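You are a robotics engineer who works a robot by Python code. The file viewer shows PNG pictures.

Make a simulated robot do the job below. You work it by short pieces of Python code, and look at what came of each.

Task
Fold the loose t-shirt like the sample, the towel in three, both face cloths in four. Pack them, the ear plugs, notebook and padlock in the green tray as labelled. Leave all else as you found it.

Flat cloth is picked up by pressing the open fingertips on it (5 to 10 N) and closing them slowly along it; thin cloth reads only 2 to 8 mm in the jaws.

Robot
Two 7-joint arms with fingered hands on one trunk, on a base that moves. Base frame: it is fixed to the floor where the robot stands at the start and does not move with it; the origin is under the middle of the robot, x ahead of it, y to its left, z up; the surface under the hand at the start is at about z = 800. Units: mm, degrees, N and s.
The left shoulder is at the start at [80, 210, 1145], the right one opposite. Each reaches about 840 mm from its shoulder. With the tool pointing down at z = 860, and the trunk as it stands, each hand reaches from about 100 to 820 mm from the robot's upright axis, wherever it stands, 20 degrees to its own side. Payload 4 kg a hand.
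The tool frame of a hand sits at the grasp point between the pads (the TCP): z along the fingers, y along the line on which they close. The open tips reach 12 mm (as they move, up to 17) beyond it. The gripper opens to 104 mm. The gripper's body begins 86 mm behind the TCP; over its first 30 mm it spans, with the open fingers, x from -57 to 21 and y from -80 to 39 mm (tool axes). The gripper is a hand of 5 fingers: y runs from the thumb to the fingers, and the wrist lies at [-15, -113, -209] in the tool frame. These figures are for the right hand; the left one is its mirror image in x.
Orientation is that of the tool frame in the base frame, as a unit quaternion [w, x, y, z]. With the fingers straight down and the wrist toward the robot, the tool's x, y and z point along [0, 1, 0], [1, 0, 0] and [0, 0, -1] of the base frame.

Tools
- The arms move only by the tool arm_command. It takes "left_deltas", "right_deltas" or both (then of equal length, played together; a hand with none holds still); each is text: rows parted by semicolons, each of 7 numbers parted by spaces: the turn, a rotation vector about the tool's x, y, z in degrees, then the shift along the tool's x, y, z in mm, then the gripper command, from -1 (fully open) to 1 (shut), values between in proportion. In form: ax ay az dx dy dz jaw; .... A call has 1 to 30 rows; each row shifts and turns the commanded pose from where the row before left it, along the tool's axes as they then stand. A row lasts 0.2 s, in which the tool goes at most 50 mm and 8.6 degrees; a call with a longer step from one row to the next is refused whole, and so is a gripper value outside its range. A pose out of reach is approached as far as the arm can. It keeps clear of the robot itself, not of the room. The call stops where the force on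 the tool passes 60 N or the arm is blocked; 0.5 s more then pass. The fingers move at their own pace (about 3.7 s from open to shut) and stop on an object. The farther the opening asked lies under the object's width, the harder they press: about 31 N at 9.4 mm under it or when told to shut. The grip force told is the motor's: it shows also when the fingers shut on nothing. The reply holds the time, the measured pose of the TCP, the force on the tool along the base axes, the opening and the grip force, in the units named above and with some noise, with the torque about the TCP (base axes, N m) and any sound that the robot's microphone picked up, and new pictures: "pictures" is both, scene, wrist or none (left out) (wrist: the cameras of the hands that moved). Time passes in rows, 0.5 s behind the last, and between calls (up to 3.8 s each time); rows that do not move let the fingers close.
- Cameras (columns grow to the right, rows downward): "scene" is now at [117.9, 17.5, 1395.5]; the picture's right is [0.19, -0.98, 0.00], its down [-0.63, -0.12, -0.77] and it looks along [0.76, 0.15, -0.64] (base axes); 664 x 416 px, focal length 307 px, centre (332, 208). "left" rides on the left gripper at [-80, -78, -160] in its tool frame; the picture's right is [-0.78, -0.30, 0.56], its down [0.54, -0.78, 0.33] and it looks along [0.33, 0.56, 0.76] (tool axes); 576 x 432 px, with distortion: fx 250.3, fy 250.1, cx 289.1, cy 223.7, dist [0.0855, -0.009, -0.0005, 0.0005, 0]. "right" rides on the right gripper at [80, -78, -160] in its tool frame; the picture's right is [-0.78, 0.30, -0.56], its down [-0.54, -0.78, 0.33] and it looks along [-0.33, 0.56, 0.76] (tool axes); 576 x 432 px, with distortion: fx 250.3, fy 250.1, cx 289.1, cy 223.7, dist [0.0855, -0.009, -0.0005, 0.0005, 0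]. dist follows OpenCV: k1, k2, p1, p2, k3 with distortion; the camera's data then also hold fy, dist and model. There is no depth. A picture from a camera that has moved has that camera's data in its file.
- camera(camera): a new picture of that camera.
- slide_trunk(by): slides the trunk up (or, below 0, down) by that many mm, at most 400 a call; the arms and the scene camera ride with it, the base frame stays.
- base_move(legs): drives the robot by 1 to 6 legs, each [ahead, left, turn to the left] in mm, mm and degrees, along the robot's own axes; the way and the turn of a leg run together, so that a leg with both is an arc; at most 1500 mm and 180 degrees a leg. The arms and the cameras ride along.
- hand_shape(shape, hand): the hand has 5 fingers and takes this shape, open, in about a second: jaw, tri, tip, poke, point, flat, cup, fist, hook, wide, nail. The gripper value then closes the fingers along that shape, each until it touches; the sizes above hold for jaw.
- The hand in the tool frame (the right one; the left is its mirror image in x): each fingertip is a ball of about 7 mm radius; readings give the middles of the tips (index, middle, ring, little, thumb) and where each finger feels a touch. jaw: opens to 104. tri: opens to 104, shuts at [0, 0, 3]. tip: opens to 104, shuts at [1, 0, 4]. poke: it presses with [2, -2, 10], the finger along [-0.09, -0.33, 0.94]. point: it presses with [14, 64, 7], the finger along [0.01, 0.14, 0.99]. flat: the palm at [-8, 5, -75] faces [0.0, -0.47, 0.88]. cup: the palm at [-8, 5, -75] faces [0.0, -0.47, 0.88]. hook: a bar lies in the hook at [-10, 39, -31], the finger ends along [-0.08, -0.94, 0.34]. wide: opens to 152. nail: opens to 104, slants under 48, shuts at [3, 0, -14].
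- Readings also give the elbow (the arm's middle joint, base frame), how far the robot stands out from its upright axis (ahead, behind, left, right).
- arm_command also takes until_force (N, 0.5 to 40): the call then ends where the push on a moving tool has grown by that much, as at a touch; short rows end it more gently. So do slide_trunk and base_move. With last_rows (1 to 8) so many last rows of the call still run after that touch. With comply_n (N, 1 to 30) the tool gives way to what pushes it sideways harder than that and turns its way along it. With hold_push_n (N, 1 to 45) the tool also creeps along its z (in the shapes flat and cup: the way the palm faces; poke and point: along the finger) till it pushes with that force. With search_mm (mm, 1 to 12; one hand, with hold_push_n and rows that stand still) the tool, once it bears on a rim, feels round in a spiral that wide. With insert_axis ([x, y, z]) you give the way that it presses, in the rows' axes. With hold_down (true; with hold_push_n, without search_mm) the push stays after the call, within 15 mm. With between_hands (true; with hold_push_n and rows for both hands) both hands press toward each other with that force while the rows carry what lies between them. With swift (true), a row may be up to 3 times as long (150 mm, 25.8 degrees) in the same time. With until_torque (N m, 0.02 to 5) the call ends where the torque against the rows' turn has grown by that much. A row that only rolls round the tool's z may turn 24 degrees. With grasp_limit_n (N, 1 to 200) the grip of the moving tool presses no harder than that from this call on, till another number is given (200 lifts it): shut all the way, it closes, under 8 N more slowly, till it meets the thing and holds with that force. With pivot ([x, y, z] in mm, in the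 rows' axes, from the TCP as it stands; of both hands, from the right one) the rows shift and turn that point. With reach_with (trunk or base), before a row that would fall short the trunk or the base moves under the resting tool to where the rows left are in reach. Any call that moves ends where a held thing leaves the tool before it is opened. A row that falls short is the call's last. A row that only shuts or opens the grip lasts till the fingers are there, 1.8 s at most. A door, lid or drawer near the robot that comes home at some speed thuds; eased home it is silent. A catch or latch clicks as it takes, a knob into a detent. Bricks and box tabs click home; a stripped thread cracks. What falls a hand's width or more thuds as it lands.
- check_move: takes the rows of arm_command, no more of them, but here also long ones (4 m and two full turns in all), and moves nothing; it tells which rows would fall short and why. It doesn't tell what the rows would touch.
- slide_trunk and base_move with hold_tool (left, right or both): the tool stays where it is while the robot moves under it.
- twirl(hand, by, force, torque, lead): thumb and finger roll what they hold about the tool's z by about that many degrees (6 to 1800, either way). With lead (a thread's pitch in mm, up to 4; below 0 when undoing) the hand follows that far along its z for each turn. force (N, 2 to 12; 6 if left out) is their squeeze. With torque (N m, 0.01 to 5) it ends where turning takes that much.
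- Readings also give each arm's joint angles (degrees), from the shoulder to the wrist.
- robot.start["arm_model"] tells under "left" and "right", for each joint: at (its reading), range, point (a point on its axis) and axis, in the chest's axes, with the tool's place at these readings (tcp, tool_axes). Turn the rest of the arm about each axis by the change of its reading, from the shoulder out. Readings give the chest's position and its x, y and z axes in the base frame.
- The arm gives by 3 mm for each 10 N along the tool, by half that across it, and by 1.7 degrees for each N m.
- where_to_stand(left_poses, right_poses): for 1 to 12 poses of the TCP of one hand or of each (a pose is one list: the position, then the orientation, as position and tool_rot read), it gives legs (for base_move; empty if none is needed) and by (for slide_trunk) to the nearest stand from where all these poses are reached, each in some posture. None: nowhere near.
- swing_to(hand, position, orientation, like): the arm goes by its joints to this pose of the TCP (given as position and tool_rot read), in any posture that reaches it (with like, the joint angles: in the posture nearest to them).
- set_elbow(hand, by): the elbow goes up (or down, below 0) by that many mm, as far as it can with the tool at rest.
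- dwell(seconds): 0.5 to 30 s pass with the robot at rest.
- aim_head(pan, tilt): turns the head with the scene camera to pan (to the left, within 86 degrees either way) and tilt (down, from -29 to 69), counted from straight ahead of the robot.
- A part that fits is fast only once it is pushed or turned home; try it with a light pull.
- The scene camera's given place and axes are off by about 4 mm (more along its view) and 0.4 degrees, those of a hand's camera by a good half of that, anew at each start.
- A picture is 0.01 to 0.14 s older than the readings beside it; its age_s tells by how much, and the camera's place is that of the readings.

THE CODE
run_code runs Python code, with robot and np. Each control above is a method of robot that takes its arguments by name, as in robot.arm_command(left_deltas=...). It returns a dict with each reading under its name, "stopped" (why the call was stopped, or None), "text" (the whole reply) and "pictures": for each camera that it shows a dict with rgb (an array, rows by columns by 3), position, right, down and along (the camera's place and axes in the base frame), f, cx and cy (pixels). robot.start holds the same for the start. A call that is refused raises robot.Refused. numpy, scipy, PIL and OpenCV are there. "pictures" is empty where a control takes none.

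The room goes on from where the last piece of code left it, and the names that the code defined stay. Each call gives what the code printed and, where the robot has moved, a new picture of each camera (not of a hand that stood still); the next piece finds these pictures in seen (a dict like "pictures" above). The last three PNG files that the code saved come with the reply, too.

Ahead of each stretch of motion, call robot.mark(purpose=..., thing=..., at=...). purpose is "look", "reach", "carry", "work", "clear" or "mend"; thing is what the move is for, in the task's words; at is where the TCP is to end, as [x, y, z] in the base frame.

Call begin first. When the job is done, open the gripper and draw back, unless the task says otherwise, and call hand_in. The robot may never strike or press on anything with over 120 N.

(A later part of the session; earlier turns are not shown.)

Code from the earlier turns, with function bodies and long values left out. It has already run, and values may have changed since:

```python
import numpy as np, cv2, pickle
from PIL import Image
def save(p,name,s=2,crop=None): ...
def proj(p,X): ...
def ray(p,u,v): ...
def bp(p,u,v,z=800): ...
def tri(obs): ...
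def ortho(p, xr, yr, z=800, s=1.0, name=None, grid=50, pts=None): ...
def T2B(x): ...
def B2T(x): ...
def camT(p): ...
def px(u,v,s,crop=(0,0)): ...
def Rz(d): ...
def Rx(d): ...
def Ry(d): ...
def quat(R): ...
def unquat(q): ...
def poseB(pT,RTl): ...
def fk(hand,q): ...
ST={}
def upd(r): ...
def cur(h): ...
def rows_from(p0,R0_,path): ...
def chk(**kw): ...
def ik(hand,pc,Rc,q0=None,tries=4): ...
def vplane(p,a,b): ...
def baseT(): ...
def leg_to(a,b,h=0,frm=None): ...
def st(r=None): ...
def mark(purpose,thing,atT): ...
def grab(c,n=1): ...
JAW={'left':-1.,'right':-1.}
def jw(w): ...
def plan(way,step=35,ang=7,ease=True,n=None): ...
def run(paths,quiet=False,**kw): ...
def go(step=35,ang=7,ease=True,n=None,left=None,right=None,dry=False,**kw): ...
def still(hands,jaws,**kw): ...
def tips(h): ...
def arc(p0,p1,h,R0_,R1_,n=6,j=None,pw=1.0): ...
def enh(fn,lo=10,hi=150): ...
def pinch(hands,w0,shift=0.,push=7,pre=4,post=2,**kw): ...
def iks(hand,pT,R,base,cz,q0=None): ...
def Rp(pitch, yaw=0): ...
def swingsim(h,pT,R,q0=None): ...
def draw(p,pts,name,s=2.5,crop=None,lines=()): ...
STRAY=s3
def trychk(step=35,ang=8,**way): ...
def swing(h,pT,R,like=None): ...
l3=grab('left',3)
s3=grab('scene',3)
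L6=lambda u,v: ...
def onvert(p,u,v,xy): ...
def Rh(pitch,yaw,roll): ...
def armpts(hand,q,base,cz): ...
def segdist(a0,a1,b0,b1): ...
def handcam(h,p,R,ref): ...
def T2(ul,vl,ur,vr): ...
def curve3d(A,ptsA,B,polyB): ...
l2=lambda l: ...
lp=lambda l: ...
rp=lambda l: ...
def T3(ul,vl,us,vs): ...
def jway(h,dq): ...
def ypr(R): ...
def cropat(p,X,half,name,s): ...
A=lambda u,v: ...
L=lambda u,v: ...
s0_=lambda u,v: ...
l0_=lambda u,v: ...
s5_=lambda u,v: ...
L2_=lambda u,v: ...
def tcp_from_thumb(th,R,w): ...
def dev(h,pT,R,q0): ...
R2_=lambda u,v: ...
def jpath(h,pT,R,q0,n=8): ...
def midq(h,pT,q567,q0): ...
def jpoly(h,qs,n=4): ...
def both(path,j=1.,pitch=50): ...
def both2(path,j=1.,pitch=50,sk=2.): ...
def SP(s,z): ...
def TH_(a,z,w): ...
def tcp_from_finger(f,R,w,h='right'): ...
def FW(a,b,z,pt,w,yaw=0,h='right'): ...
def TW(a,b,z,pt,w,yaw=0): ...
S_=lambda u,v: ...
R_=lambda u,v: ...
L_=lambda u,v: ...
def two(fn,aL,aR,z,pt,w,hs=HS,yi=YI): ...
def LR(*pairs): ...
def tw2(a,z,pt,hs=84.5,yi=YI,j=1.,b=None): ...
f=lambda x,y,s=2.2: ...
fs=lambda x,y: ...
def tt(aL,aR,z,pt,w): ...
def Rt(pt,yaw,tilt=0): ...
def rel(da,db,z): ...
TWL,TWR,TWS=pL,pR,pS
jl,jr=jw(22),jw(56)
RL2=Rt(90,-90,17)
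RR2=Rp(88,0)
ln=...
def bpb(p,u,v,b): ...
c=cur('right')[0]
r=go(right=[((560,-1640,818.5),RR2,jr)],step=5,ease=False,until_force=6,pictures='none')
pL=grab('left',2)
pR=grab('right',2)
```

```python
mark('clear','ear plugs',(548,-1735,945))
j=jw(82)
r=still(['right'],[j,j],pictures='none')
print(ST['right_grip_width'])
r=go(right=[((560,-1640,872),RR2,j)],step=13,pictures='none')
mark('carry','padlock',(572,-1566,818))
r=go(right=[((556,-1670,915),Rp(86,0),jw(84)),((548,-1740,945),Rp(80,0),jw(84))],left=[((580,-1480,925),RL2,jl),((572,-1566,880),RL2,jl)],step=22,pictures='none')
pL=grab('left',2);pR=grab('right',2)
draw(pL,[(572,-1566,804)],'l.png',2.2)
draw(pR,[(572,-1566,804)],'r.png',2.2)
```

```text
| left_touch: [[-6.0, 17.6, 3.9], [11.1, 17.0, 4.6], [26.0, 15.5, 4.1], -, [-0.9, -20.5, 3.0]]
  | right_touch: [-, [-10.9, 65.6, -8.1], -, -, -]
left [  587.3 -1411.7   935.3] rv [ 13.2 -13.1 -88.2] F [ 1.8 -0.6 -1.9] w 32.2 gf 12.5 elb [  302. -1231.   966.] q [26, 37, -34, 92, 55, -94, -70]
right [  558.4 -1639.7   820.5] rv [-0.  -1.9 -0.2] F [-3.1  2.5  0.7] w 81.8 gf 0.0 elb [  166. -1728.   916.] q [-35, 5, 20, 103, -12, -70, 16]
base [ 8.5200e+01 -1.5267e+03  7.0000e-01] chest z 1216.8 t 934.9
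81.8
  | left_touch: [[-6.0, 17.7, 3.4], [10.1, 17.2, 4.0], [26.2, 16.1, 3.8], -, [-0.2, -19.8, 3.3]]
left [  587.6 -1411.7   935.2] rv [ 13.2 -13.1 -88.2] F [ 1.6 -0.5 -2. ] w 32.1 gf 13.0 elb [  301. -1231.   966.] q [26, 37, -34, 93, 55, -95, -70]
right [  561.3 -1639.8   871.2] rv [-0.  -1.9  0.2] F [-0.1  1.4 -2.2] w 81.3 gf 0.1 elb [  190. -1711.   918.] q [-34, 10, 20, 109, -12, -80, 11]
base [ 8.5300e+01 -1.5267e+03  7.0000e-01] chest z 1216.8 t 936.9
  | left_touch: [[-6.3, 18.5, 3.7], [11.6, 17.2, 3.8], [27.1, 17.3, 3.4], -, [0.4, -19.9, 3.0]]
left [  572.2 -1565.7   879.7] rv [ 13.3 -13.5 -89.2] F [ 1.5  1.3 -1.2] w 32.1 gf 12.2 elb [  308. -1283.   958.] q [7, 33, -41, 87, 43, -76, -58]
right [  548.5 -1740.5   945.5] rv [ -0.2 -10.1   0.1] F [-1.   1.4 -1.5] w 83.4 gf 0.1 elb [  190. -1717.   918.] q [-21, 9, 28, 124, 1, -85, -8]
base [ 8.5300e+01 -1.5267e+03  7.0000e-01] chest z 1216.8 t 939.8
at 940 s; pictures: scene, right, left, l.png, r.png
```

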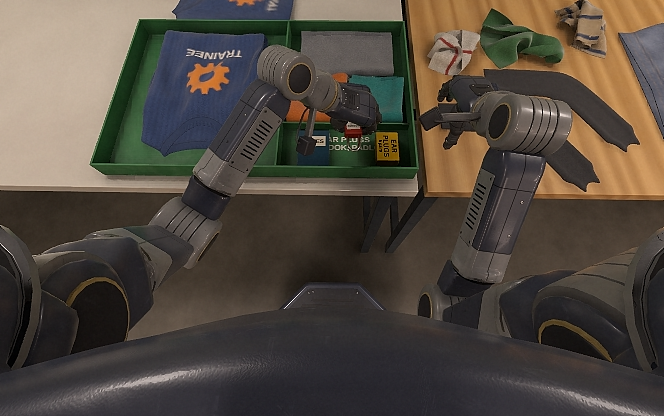

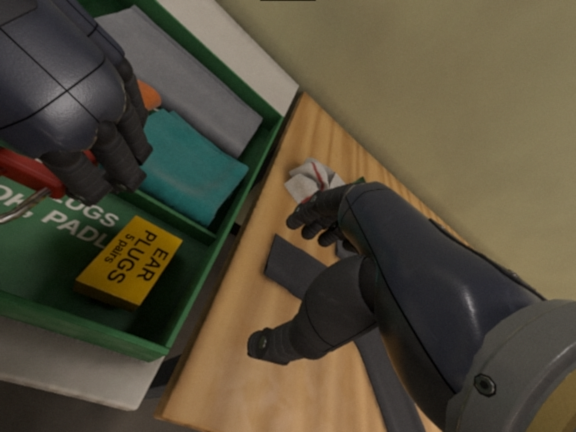

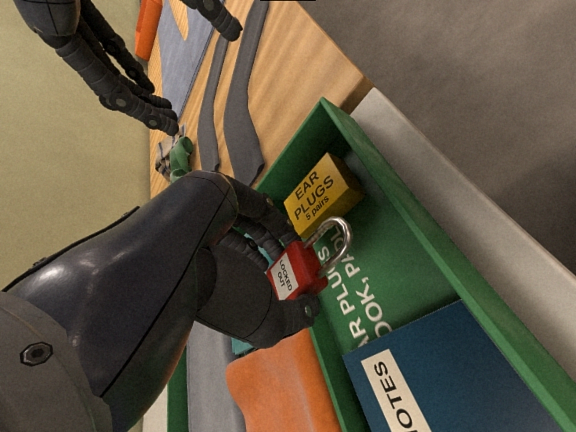

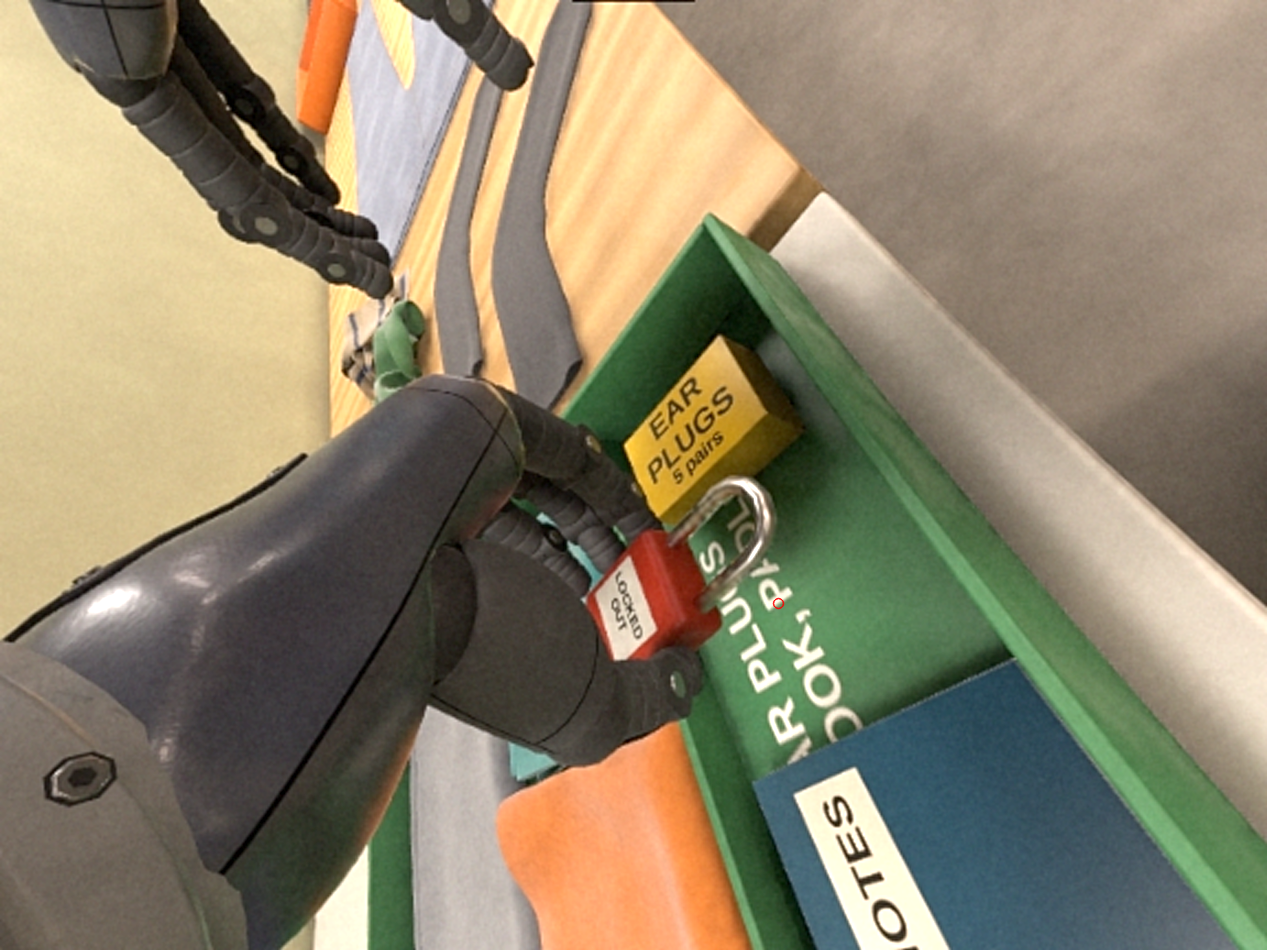

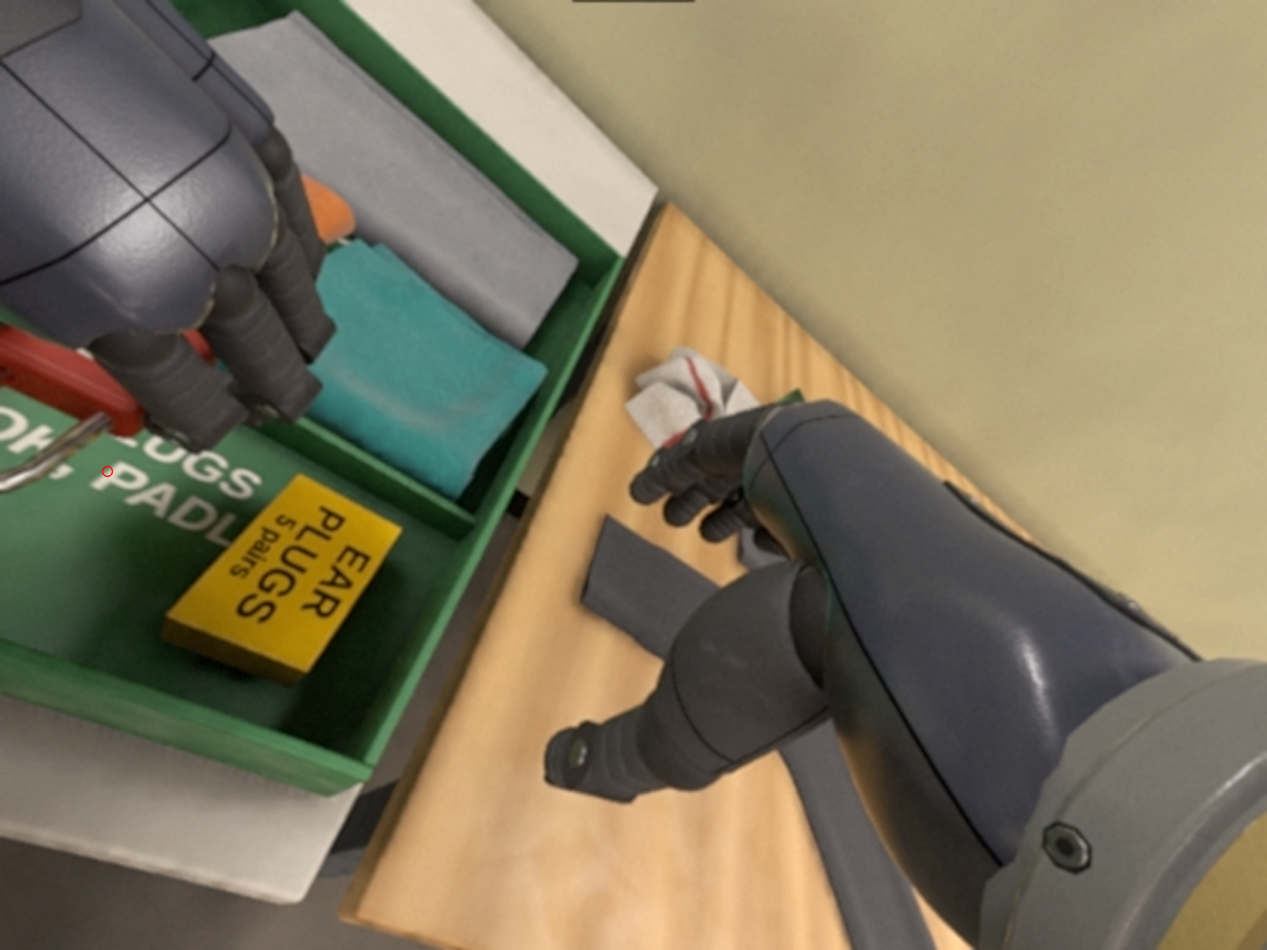

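```python
print('box left edge',bp(pR,*f(300,475),834).round(1),bp(pR,*f(167,613),834).round(1),'notebook',bp(pL,*f(755,783),819).round(1),bp(pL,*f(1014,660),819).round(1))
mark('carry','padlock',(571,-1563,818))
r=go(left=[((571,-1563,836),RL2,jl)],step=14,pictures='none')
r=go(left=[((571,-1563,816),RL2,jl)],step=4,ease=False,until_force=6,pictures='none')
print(r['stopped'],tips('left'))
pL=grab('left',2);pR=grab('right',2)
draw(pL,[],'l.png',2.2)
draw(pR,[],'r.png',4,(0,100,280,330))
```

```text
box left edge [  594.4 -1622.5   834. ] [  521.7 -1621.8   834. ] notebook [  608.3 -1508.4   819. ] [  503.2 -1509.8   819. ]
  | left_touch: [[-5.2, 18.6, 4.0], [10.4, 17.3, 3.6], [26.7, 16.9, 3.6], -, [0.3, -19.9, 2.8]]
left [  571.4 -1563.1   836.1] rv [ 13.3 -13.5 -89.2] F [ 2.6 -1.2 -1. ] w 32.1 gf 13.3 elb [  289. -1284.   948.] q [8, 29, -42, 83, 42, -71, -62]
right [  548.5 -1740.3   945.6] rv [ -0.2 -10.1   0.1] F [-1.   1.4 -1.4] w 83.4 gf 0.0 elb [  190. -1717.   918.] q [-21, 9, 28, 124, 1, -85, -8]
base [ 8.5300e+01 -1.5267e+03  7.0000e-01] chest z 1216.8 t 941.1
  | left_touch: [[-5.7, 18.0, 4.6], [10.7, 16.5, 3.3], [25.7, 16.5, 2.5], -, [0.2, -19.7, 2.7]]
left [  571.2 -1563.4   819.2] rv [ 13.7 -13.6 -89.5] F [ 1.7 -1.7  4.4] w 32.3 gf 13.0 elb [  284. -1284.   945.] q [8, 28, -42, 81, 42, -69, -65]
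right [  547.9 -1740.2   946. ] rv [ -0.2 -10.3   0.1] F [-1.   1.3 -1.4] w 83.4 gf 0.0 elb [  190. -1717.   918.] q [-21, 9, 28, 124, 1, -85, -8]
base [ 8.5300e+01 -1.5267e+03  8.0000e-01] chest z 1216.9 t 942.6
None [[  566.6 -1584.7   812.8]
 [  582.2 -1584.7   819. ]
 [  596.2 -1584.4   827.5]
 [  608.4 -1581.8   843. ]
 [  572.1 -1538.3   816.7]]
at 943 s; pictures: scene, left, l.png, r.png
```

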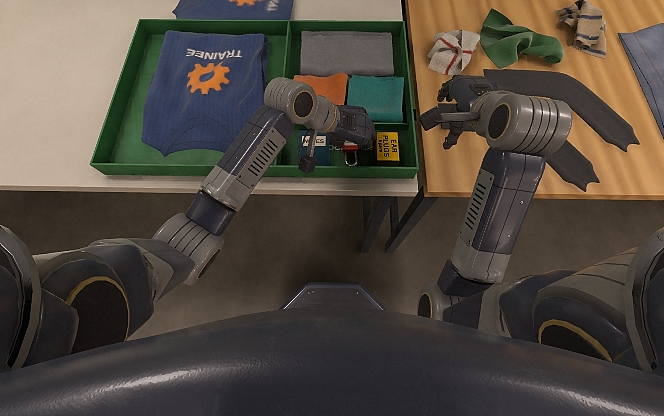

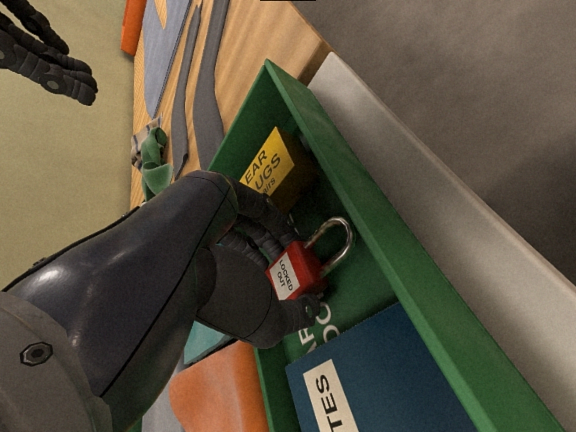

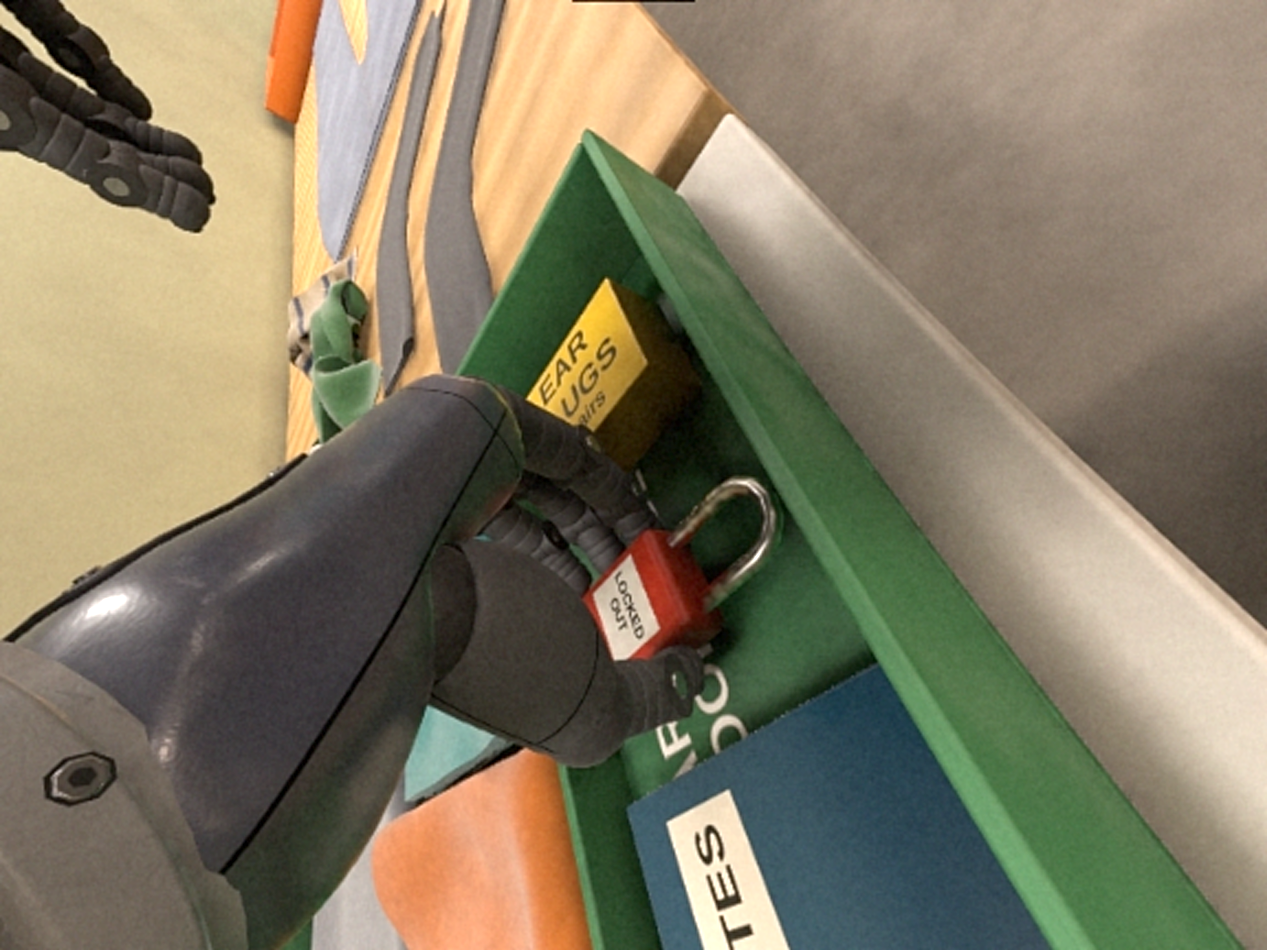

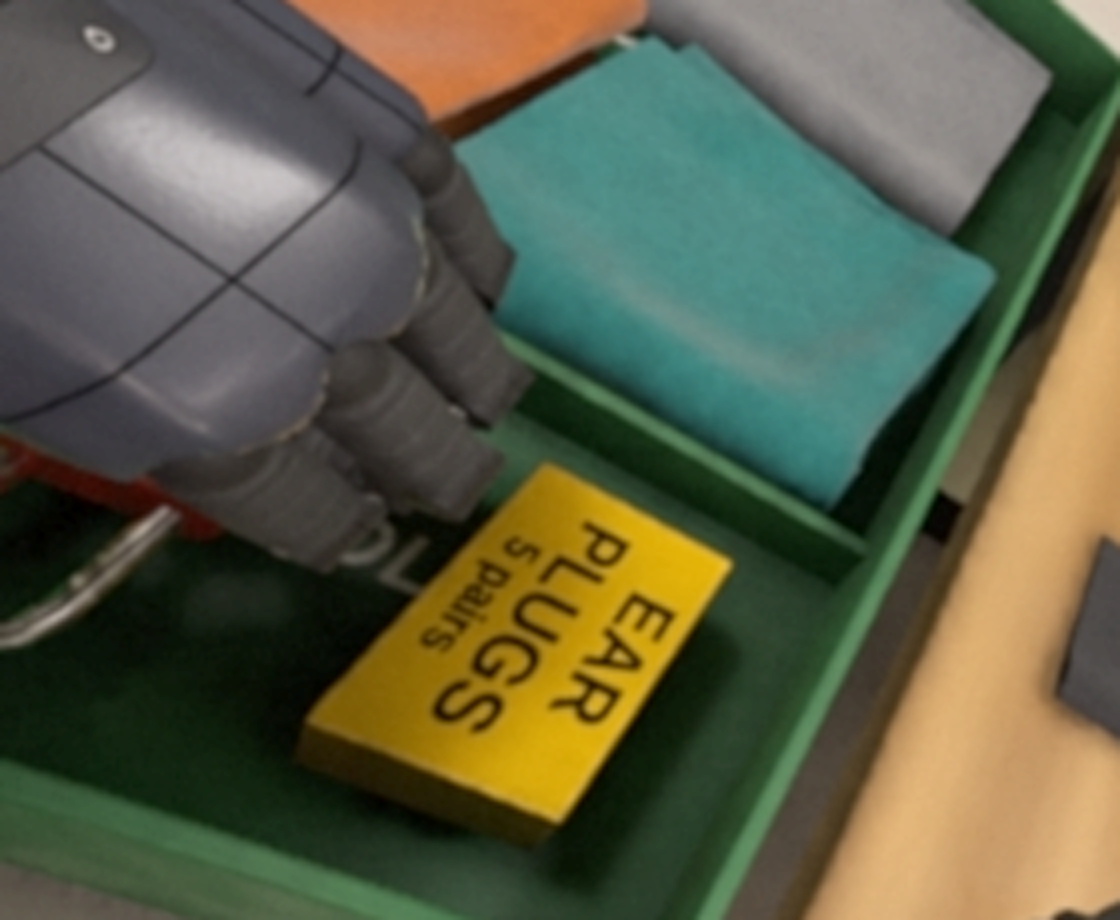

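```python
mark('clear','padlock',(520,-1340,1000))
j=jw(49)
r=go(left=[((571,-1563,818.5),RL2,j)],n=4,ease=False,pictures='none')
print(ST['left_grip_width'])
r=go(left=[((571,-1563,850),RL2,j),((566,-1555,890),RL2,jw(55)),((545,-1460,960),Rt(86,-50,8),jw(75)),((520,-1340,1000),Rp(80,-5),jw(95))],step=25,pictures='none')
pS=grab('scene',4);pL=grab('left',3);pR=grab('right',3)
draw(pS,[],'s.png',3.6,(70,0,470,210))
draw(pL,[],'l.png',2.2)
draw(pR,[],'r.png',2.2)
```

```text
| left_touch: [[-7.8, 31.6, 12.5], -, -, -, -]
left [  571.1 -1562.1   818.5] rv [ 13.  -13.5 -89.4] F [2.2 0.5 5.3] w 46.3 gf 0.1 elb [  284. -1284.   945.] q [8, 28, -42, 80, 43, -69, -65]
right [  548.2 -1739.8   945.9] rv [ -0.1 -10.2   0.1] F [ 0.5  2.7 -1.3] w 83.4 gf 0.0 elb [  190. -1717.   918.] q [-21, 9, 28, 124, 1, -85, -8]
base [ 8.5300e+01 -1.5267e+03  8.0000e-01] chest z 1216.8 t 944.7
46.3
left [  520.3 -1342.    998.3] rv [-0.1 -9.3 -4.8] F [ 1.6 -1.5 -1.6] w 95.8 gf 0.0 elb [  228. -1280.   926.] q [21, 18, -24, 130, 8, -100, 4]
right [  548.5 -1740.1   945.7] rv [ -0.1 -10.2   0.1] F [-0.6  2.6 -2.3] w 83.4 gf 0.0 elb [  190. -1717.   918.] q [-21, 9, 28, 124, 1, -85, -8]
base [ 8.5300e+01 -1.5267e+03  7.0000e-01] chest z 1216.8 t 948.6
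at 949 s; pictures: scene, left, s.png, l.png, r.png
```

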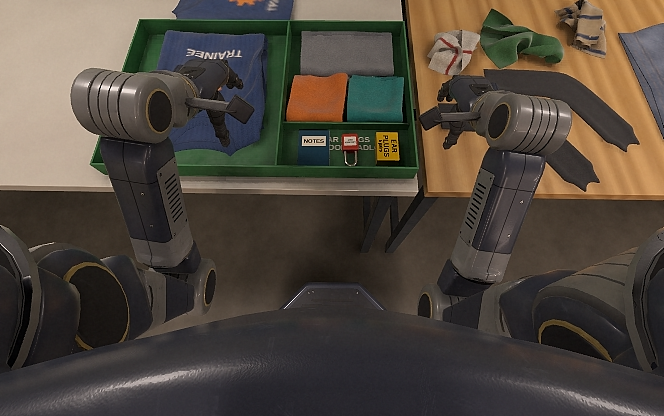

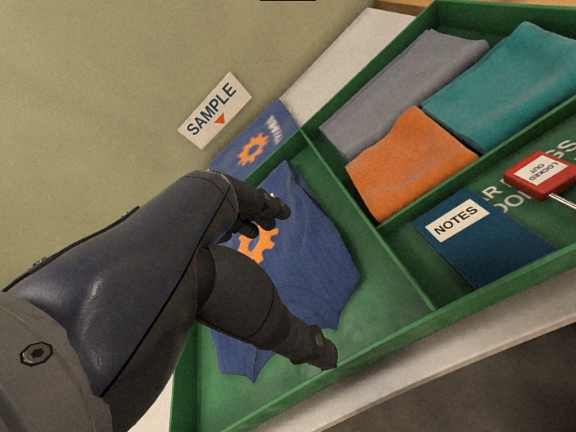

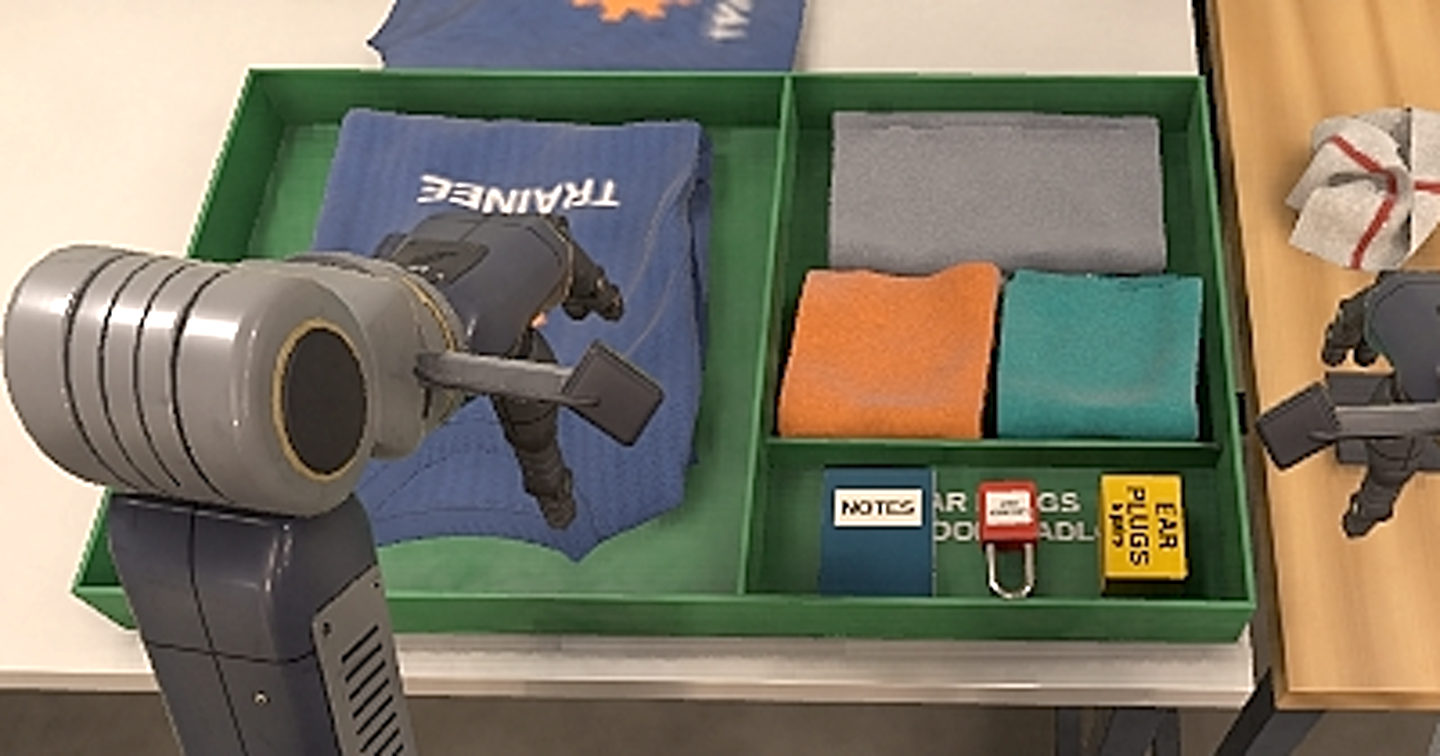

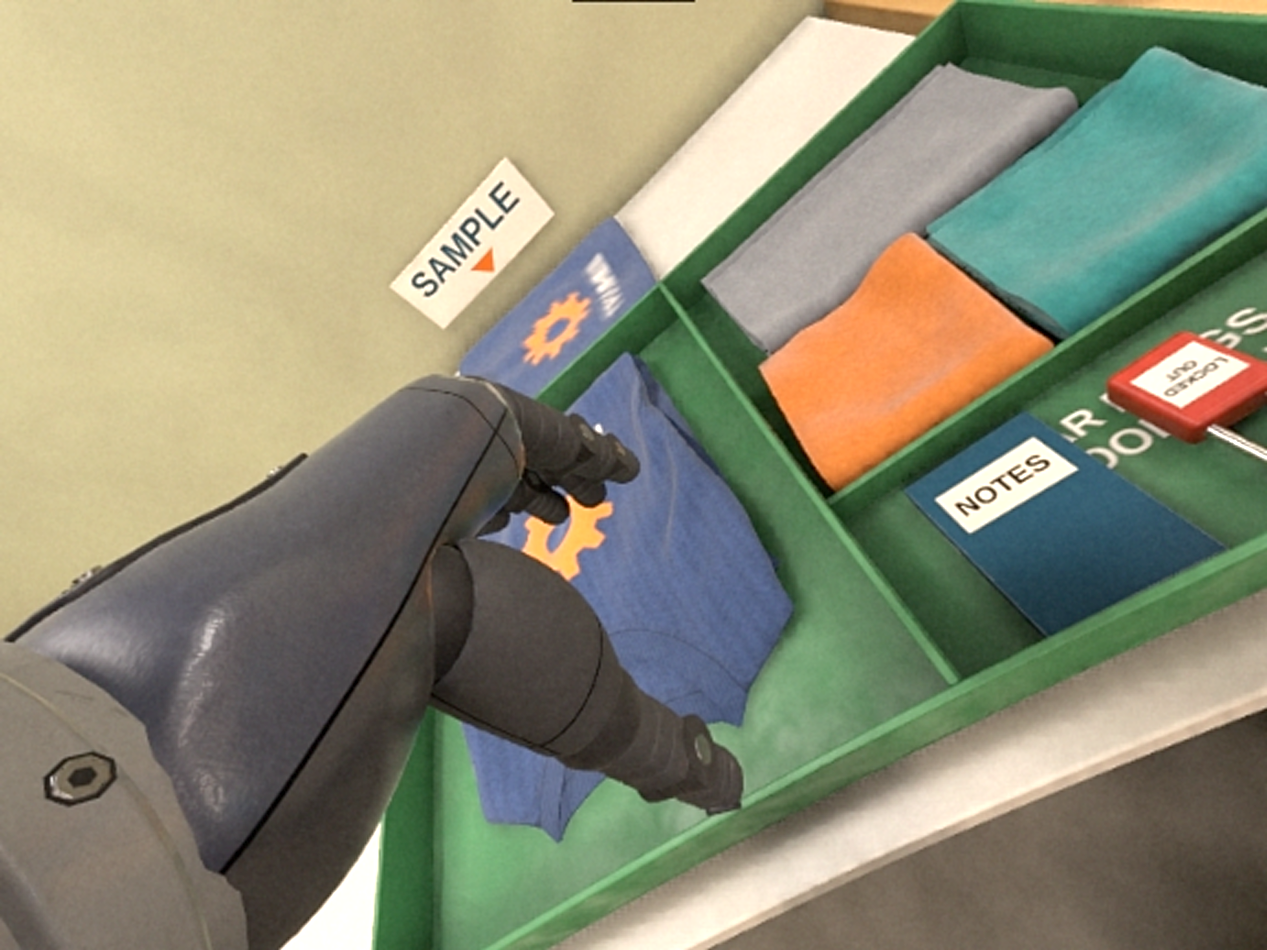

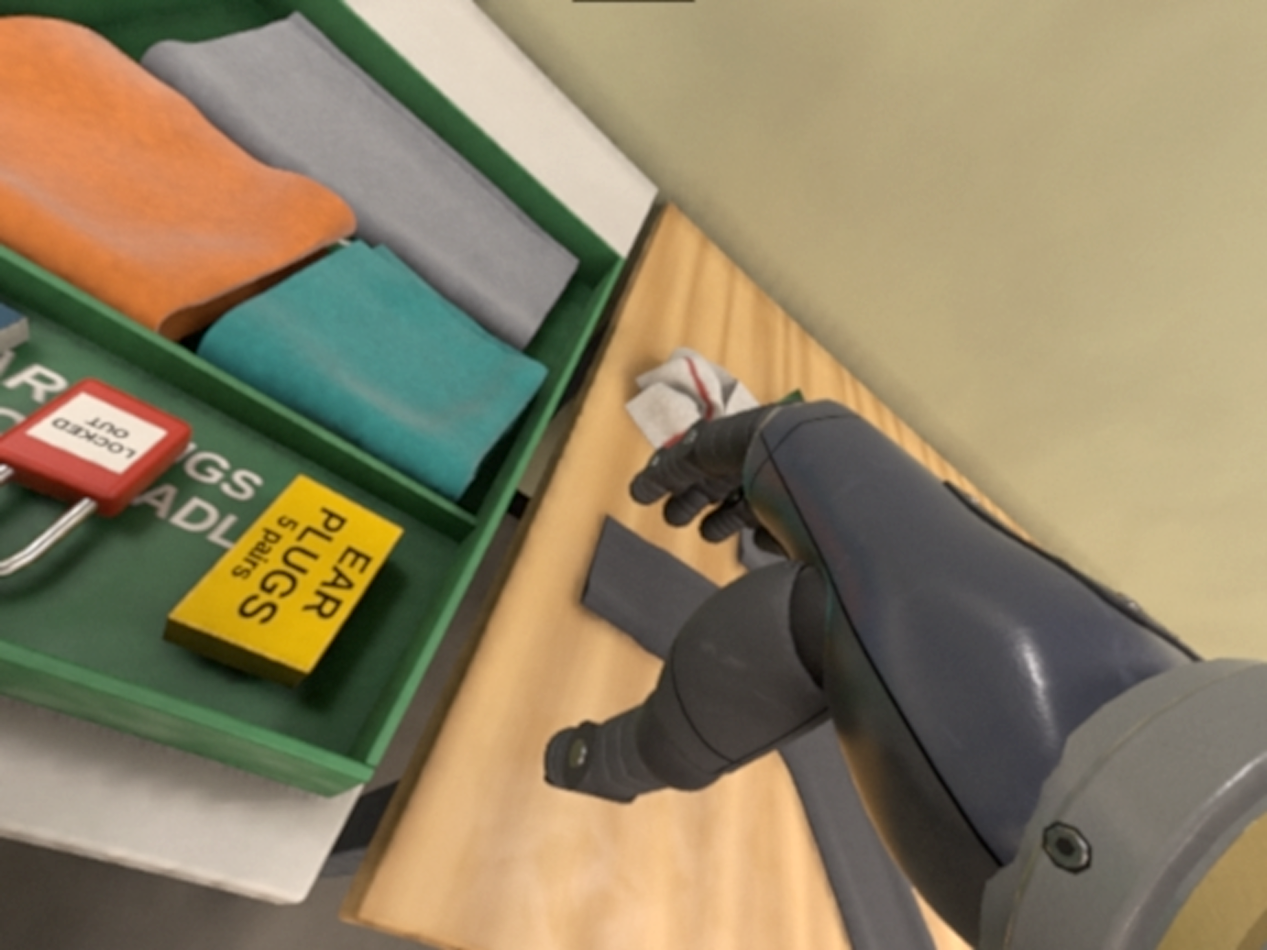

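```python
mark('clear','green tray',(400,-1300,1020))
r=go(left=[((400,-1290,1010),Rp(72,0),-1.)],right=[((510,-1750,985),Rp(77,0),-1.),((400,-1760,1010),Rp(72,0),-1.)],dry=True)
print(ST['stands out'])
```

```text
Traceback (most recent call last):
  File "code323", line 2, in <module>
    r=go(left=[((400,-1290,1010),Rp(72,0),-1.)],right=[((510,-1750,985),Rp(77,0),-1.),((400,-1760,1010),Rp(72,0),-1.)],dry=True)
  File "code11", line 42, in go
    pa=plan(way,step,ang,ease,n)
  File "code11", line 21, in plan
    rr=Slerp(t,Rot.from_matrix(Rs[h]))(s).as_matrix();jj=np.interp(s,t,J[h])
       ~~~~~^^^^^^^^^^^^^^^^^^^^^^^^^^
ValueError: Expected number of rotations to be equal to number of timestamps given, got 3 rotations and 2 timestamps.
at 949 s; pictures: none, as the robot has not moved
```

```python
mark('clear','green tray',(320,-1342,998))
r=robot.base_move(legs=[[-200,0,0]]);st(r)
mark('look','green tray',(320,-1342,998))
r=robot.aim_head(pan=0,tilt=42);st(r)
pS=grab('scene',5)
draw(pS,[],'s.png',2.2)
im=ortho(pS,(440,1270),(-1760,-940),822,1.3,None,grid=None)
Image.fromarray((np.clip(im/190.,0,1)*255).astype(np.uint8)).save('c.png')
im=np.hstack([ortho(p,(440,1270),(-2400,-940),805,.55,None,grid=None) for p in (STRAY,pS)])
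Image.fromarray((np.clip(im/190.,0,1)*255).astype(np.uint8)).save('a.png')
```

```text
left [  316.6 -1344.4   998.8] rv [ 0.1 -9.5 -4.8] F [ 0.9  0.1 -1.8] w 95.8 gf 0.0 elb [   24. -1284.   926.] q [21, 18, -24, 130, 8, -100, 4]
right [  345.2 -1742.6   945.6] rv [ -0.1 -10.2   0.2] F [-0.   4.4  0.4] w 83.4 gf 0.0 elb [  -13. -1719.   918.] q [-21, 9, 28, 124, 1, -85, -8]
base [-1.2230e+02 -1.5328e+03  1.1000e+00] chest z 1216.8 t 950.8
left [  316.5 -1344.3   999. ] rv [-0.  -9.6 -4.8] F [ 1.5 -0.  -2. ] w 95.8 gf 0.0 elb [   24. -1284.   926.] q [21, 18, -24, 130, 8, -100, 4]
right [  345.1 -1742.4   945.7] rv [ -0.1 -10.2   0.2] F [ 0.1  0.5 -1. ] w 83.4 gf 0.0 elb [  -13. -1719.   918.] q [-21, 9, 28, 124, 1, -85, -8]
base [-1.2220e+02 -1.5328e+03  1.1000e+00] chest z 1216.8 t 952.1
at 952 s; pictures: scene, right, left, s.png, c.png, a.png
```

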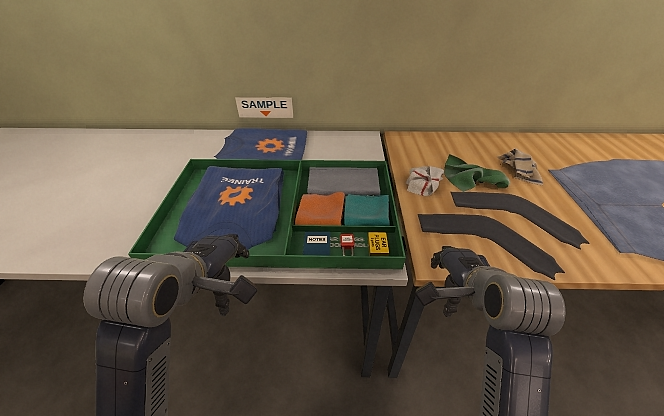

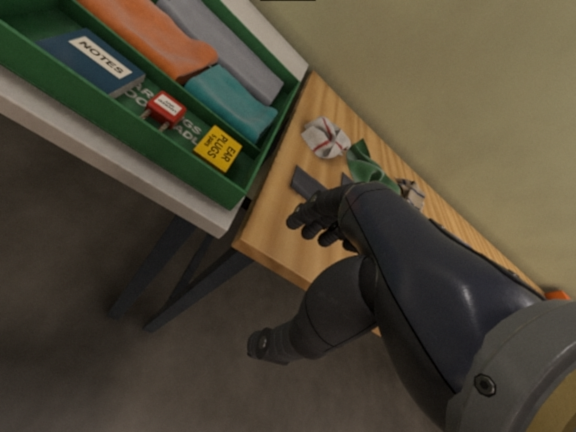

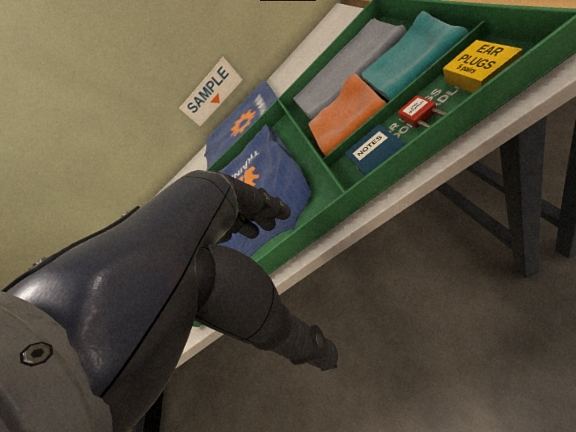

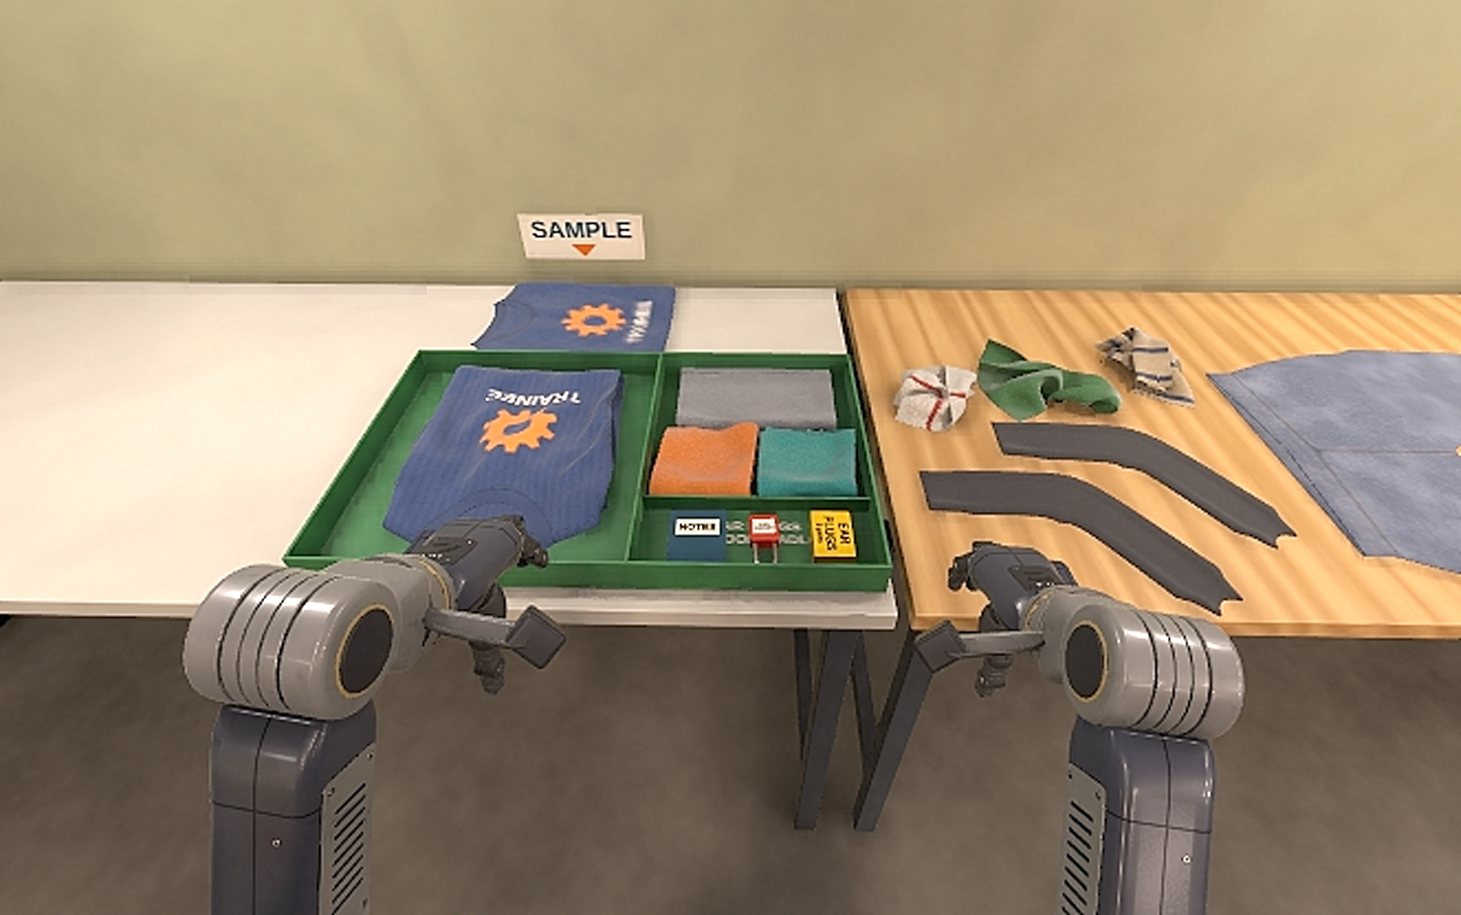

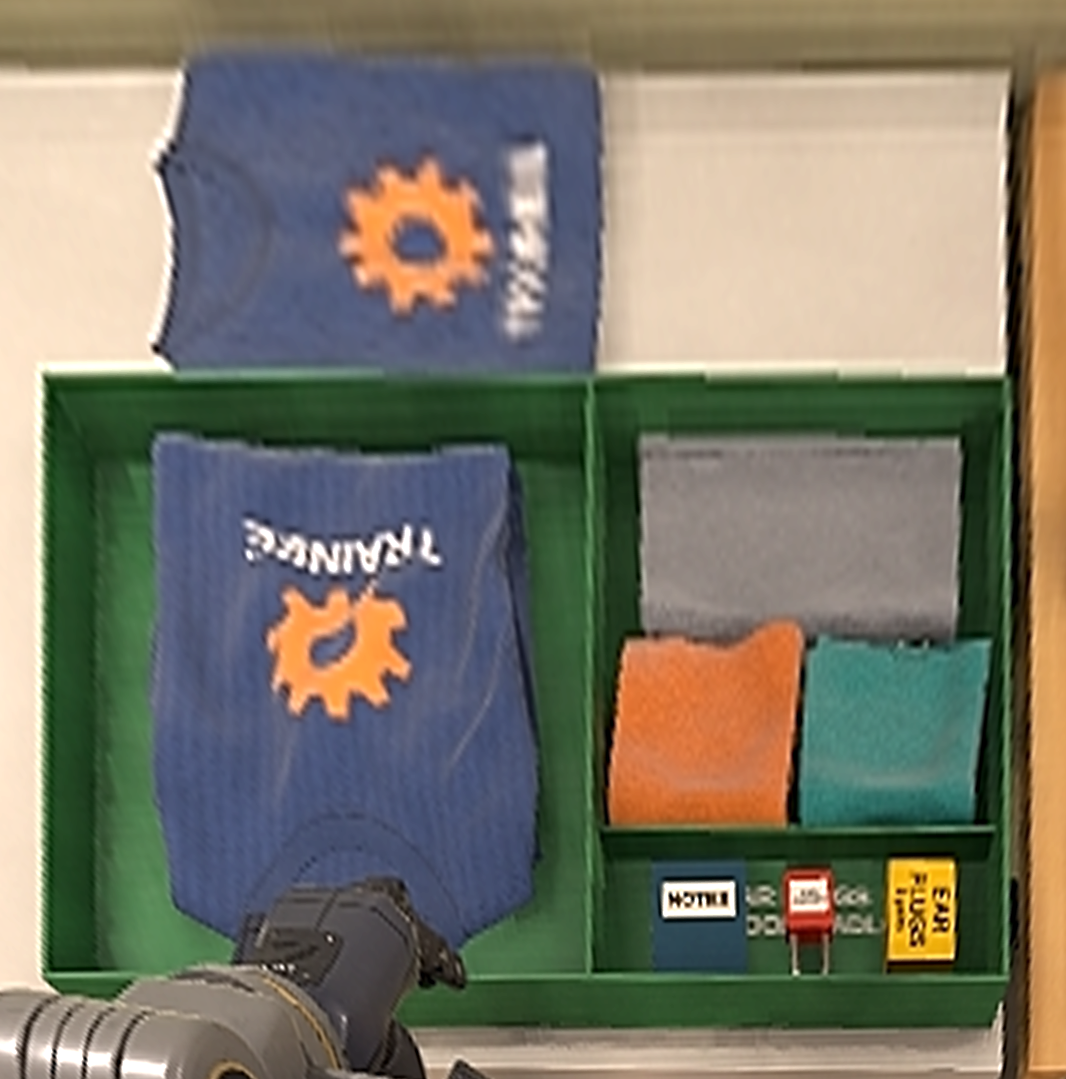

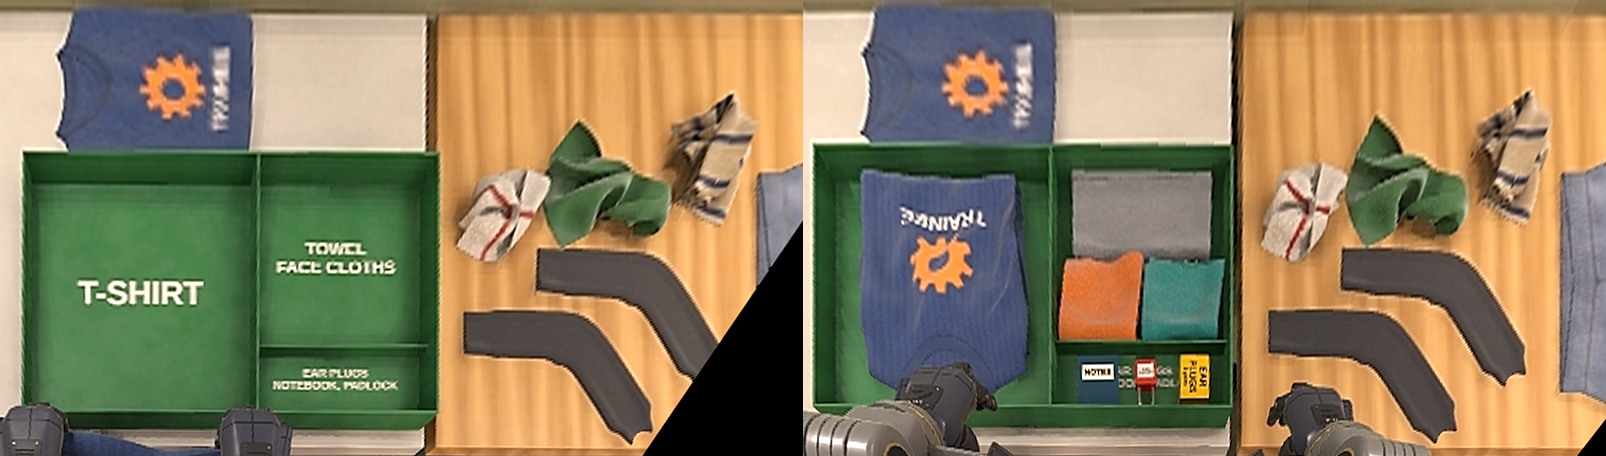

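```python
pF=pS
cands=[]
for k,v in list(globals().items()):
    if isinstance(v,dict) and 'rgb' in v and 'position' in v:
        try:
            H,W=v['rgb'].shape[:2];ok=[]
            for X in ([750,-1200,825.],[1100,-1230,812.]):
                uv=proj(v,np.array(X));ok.append(bool(20<uv[0]<W-20 and 20<uv[1]<H-20))
            if any(ok): cands.append((k,ok,np.round(v['position']).astype(int).tolist(),W))
        except Exception as e: pass
for c in cands: print(c)
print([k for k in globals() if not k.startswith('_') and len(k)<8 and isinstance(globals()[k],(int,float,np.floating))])
```

```text
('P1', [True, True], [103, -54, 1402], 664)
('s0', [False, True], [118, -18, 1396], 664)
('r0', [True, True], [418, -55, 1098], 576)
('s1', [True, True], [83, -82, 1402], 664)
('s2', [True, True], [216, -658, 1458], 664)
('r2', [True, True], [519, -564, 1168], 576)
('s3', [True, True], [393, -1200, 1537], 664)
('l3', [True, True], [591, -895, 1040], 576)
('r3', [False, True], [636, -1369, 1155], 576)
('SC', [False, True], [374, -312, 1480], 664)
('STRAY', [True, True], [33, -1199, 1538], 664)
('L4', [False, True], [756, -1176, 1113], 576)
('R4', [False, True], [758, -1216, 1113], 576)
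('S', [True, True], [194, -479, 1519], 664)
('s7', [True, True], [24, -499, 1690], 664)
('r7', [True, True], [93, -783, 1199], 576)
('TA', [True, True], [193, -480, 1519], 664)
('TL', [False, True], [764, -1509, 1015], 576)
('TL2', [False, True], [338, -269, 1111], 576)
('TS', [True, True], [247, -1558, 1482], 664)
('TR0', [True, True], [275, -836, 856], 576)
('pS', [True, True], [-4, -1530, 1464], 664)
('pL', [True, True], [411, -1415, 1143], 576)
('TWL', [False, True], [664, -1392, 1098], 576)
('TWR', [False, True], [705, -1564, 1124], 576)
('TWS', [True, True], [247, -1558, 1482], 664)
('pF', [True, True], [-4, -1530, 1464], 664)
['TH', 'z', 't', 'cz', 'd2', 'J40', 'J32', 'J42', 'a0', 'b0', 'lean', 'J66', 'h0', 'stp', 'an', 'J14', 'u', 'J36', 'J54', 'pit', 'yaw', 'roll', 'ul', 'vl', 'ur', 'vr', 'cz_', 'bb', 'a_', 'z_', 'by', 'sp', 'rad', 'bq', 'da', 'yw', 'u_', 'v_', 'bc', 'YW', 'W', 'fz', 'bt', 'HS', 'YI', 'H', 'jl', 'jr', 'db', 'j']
at 952 s; pictures: none, as the robot has not moved
```

```python
ims=[ortho(TWS,(480,980),(-1410,-990),822,1.5,None),ortho(pL,(480,980),(-1410,-990),822,1.5,None)]
Image.fromarray((np.clip(np.hstack(ims)/170.,0,1)*255).astype(np.uint8)).save('c.png')
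ims=[ortho(p,(930,1290),(-1450,-1010),815,1.5,None) for p in (s3,l3)]
Image.fromarray((np.clip(np.hstack(ims)/170.,0,1)*255).astype(np.uint8)).save('a.png')
# shirt corners: left hand camera (949 s) with scene camera (952 s)
print('far right corner',tri([(pL,*f(625,352)),(pF,*f(621,371))]))
print('right shoulder',tri([(pL,*f(793,607)),(pF,*f(598,525))]))
print('collar tips',bp(pL,*f(741,726),810).round(),bp(pL,*f(559,841),810).round(),'left shoulder',bp(pL,*f(486,820),812).round())
print('sample',[bp(pF,*f(*uv),z).round() for uv,z in (((473,345),806),((496,303),806),((674,288),815),((670,350),815))])
```

```text
far right corner (array([  859.7, -1342.6,   868.5]), array([3.4, 3.4]))
right shoulder (array([  583.4, -1347.7,   817.5]), array([0.5, 0.5]))
collar tips [  540. -1280.   810.] [  538. -1123.   810.] left shoulder [  579. -1056.   812.]
sample [array([ 1024., -1050.,   806.]), array([ 1176., -1050.,   806.]), array([ 1225., -1396.,   815.]), array([  999., -1407.,   815.])]
at 952 s; pictures: c.png, a.png
```

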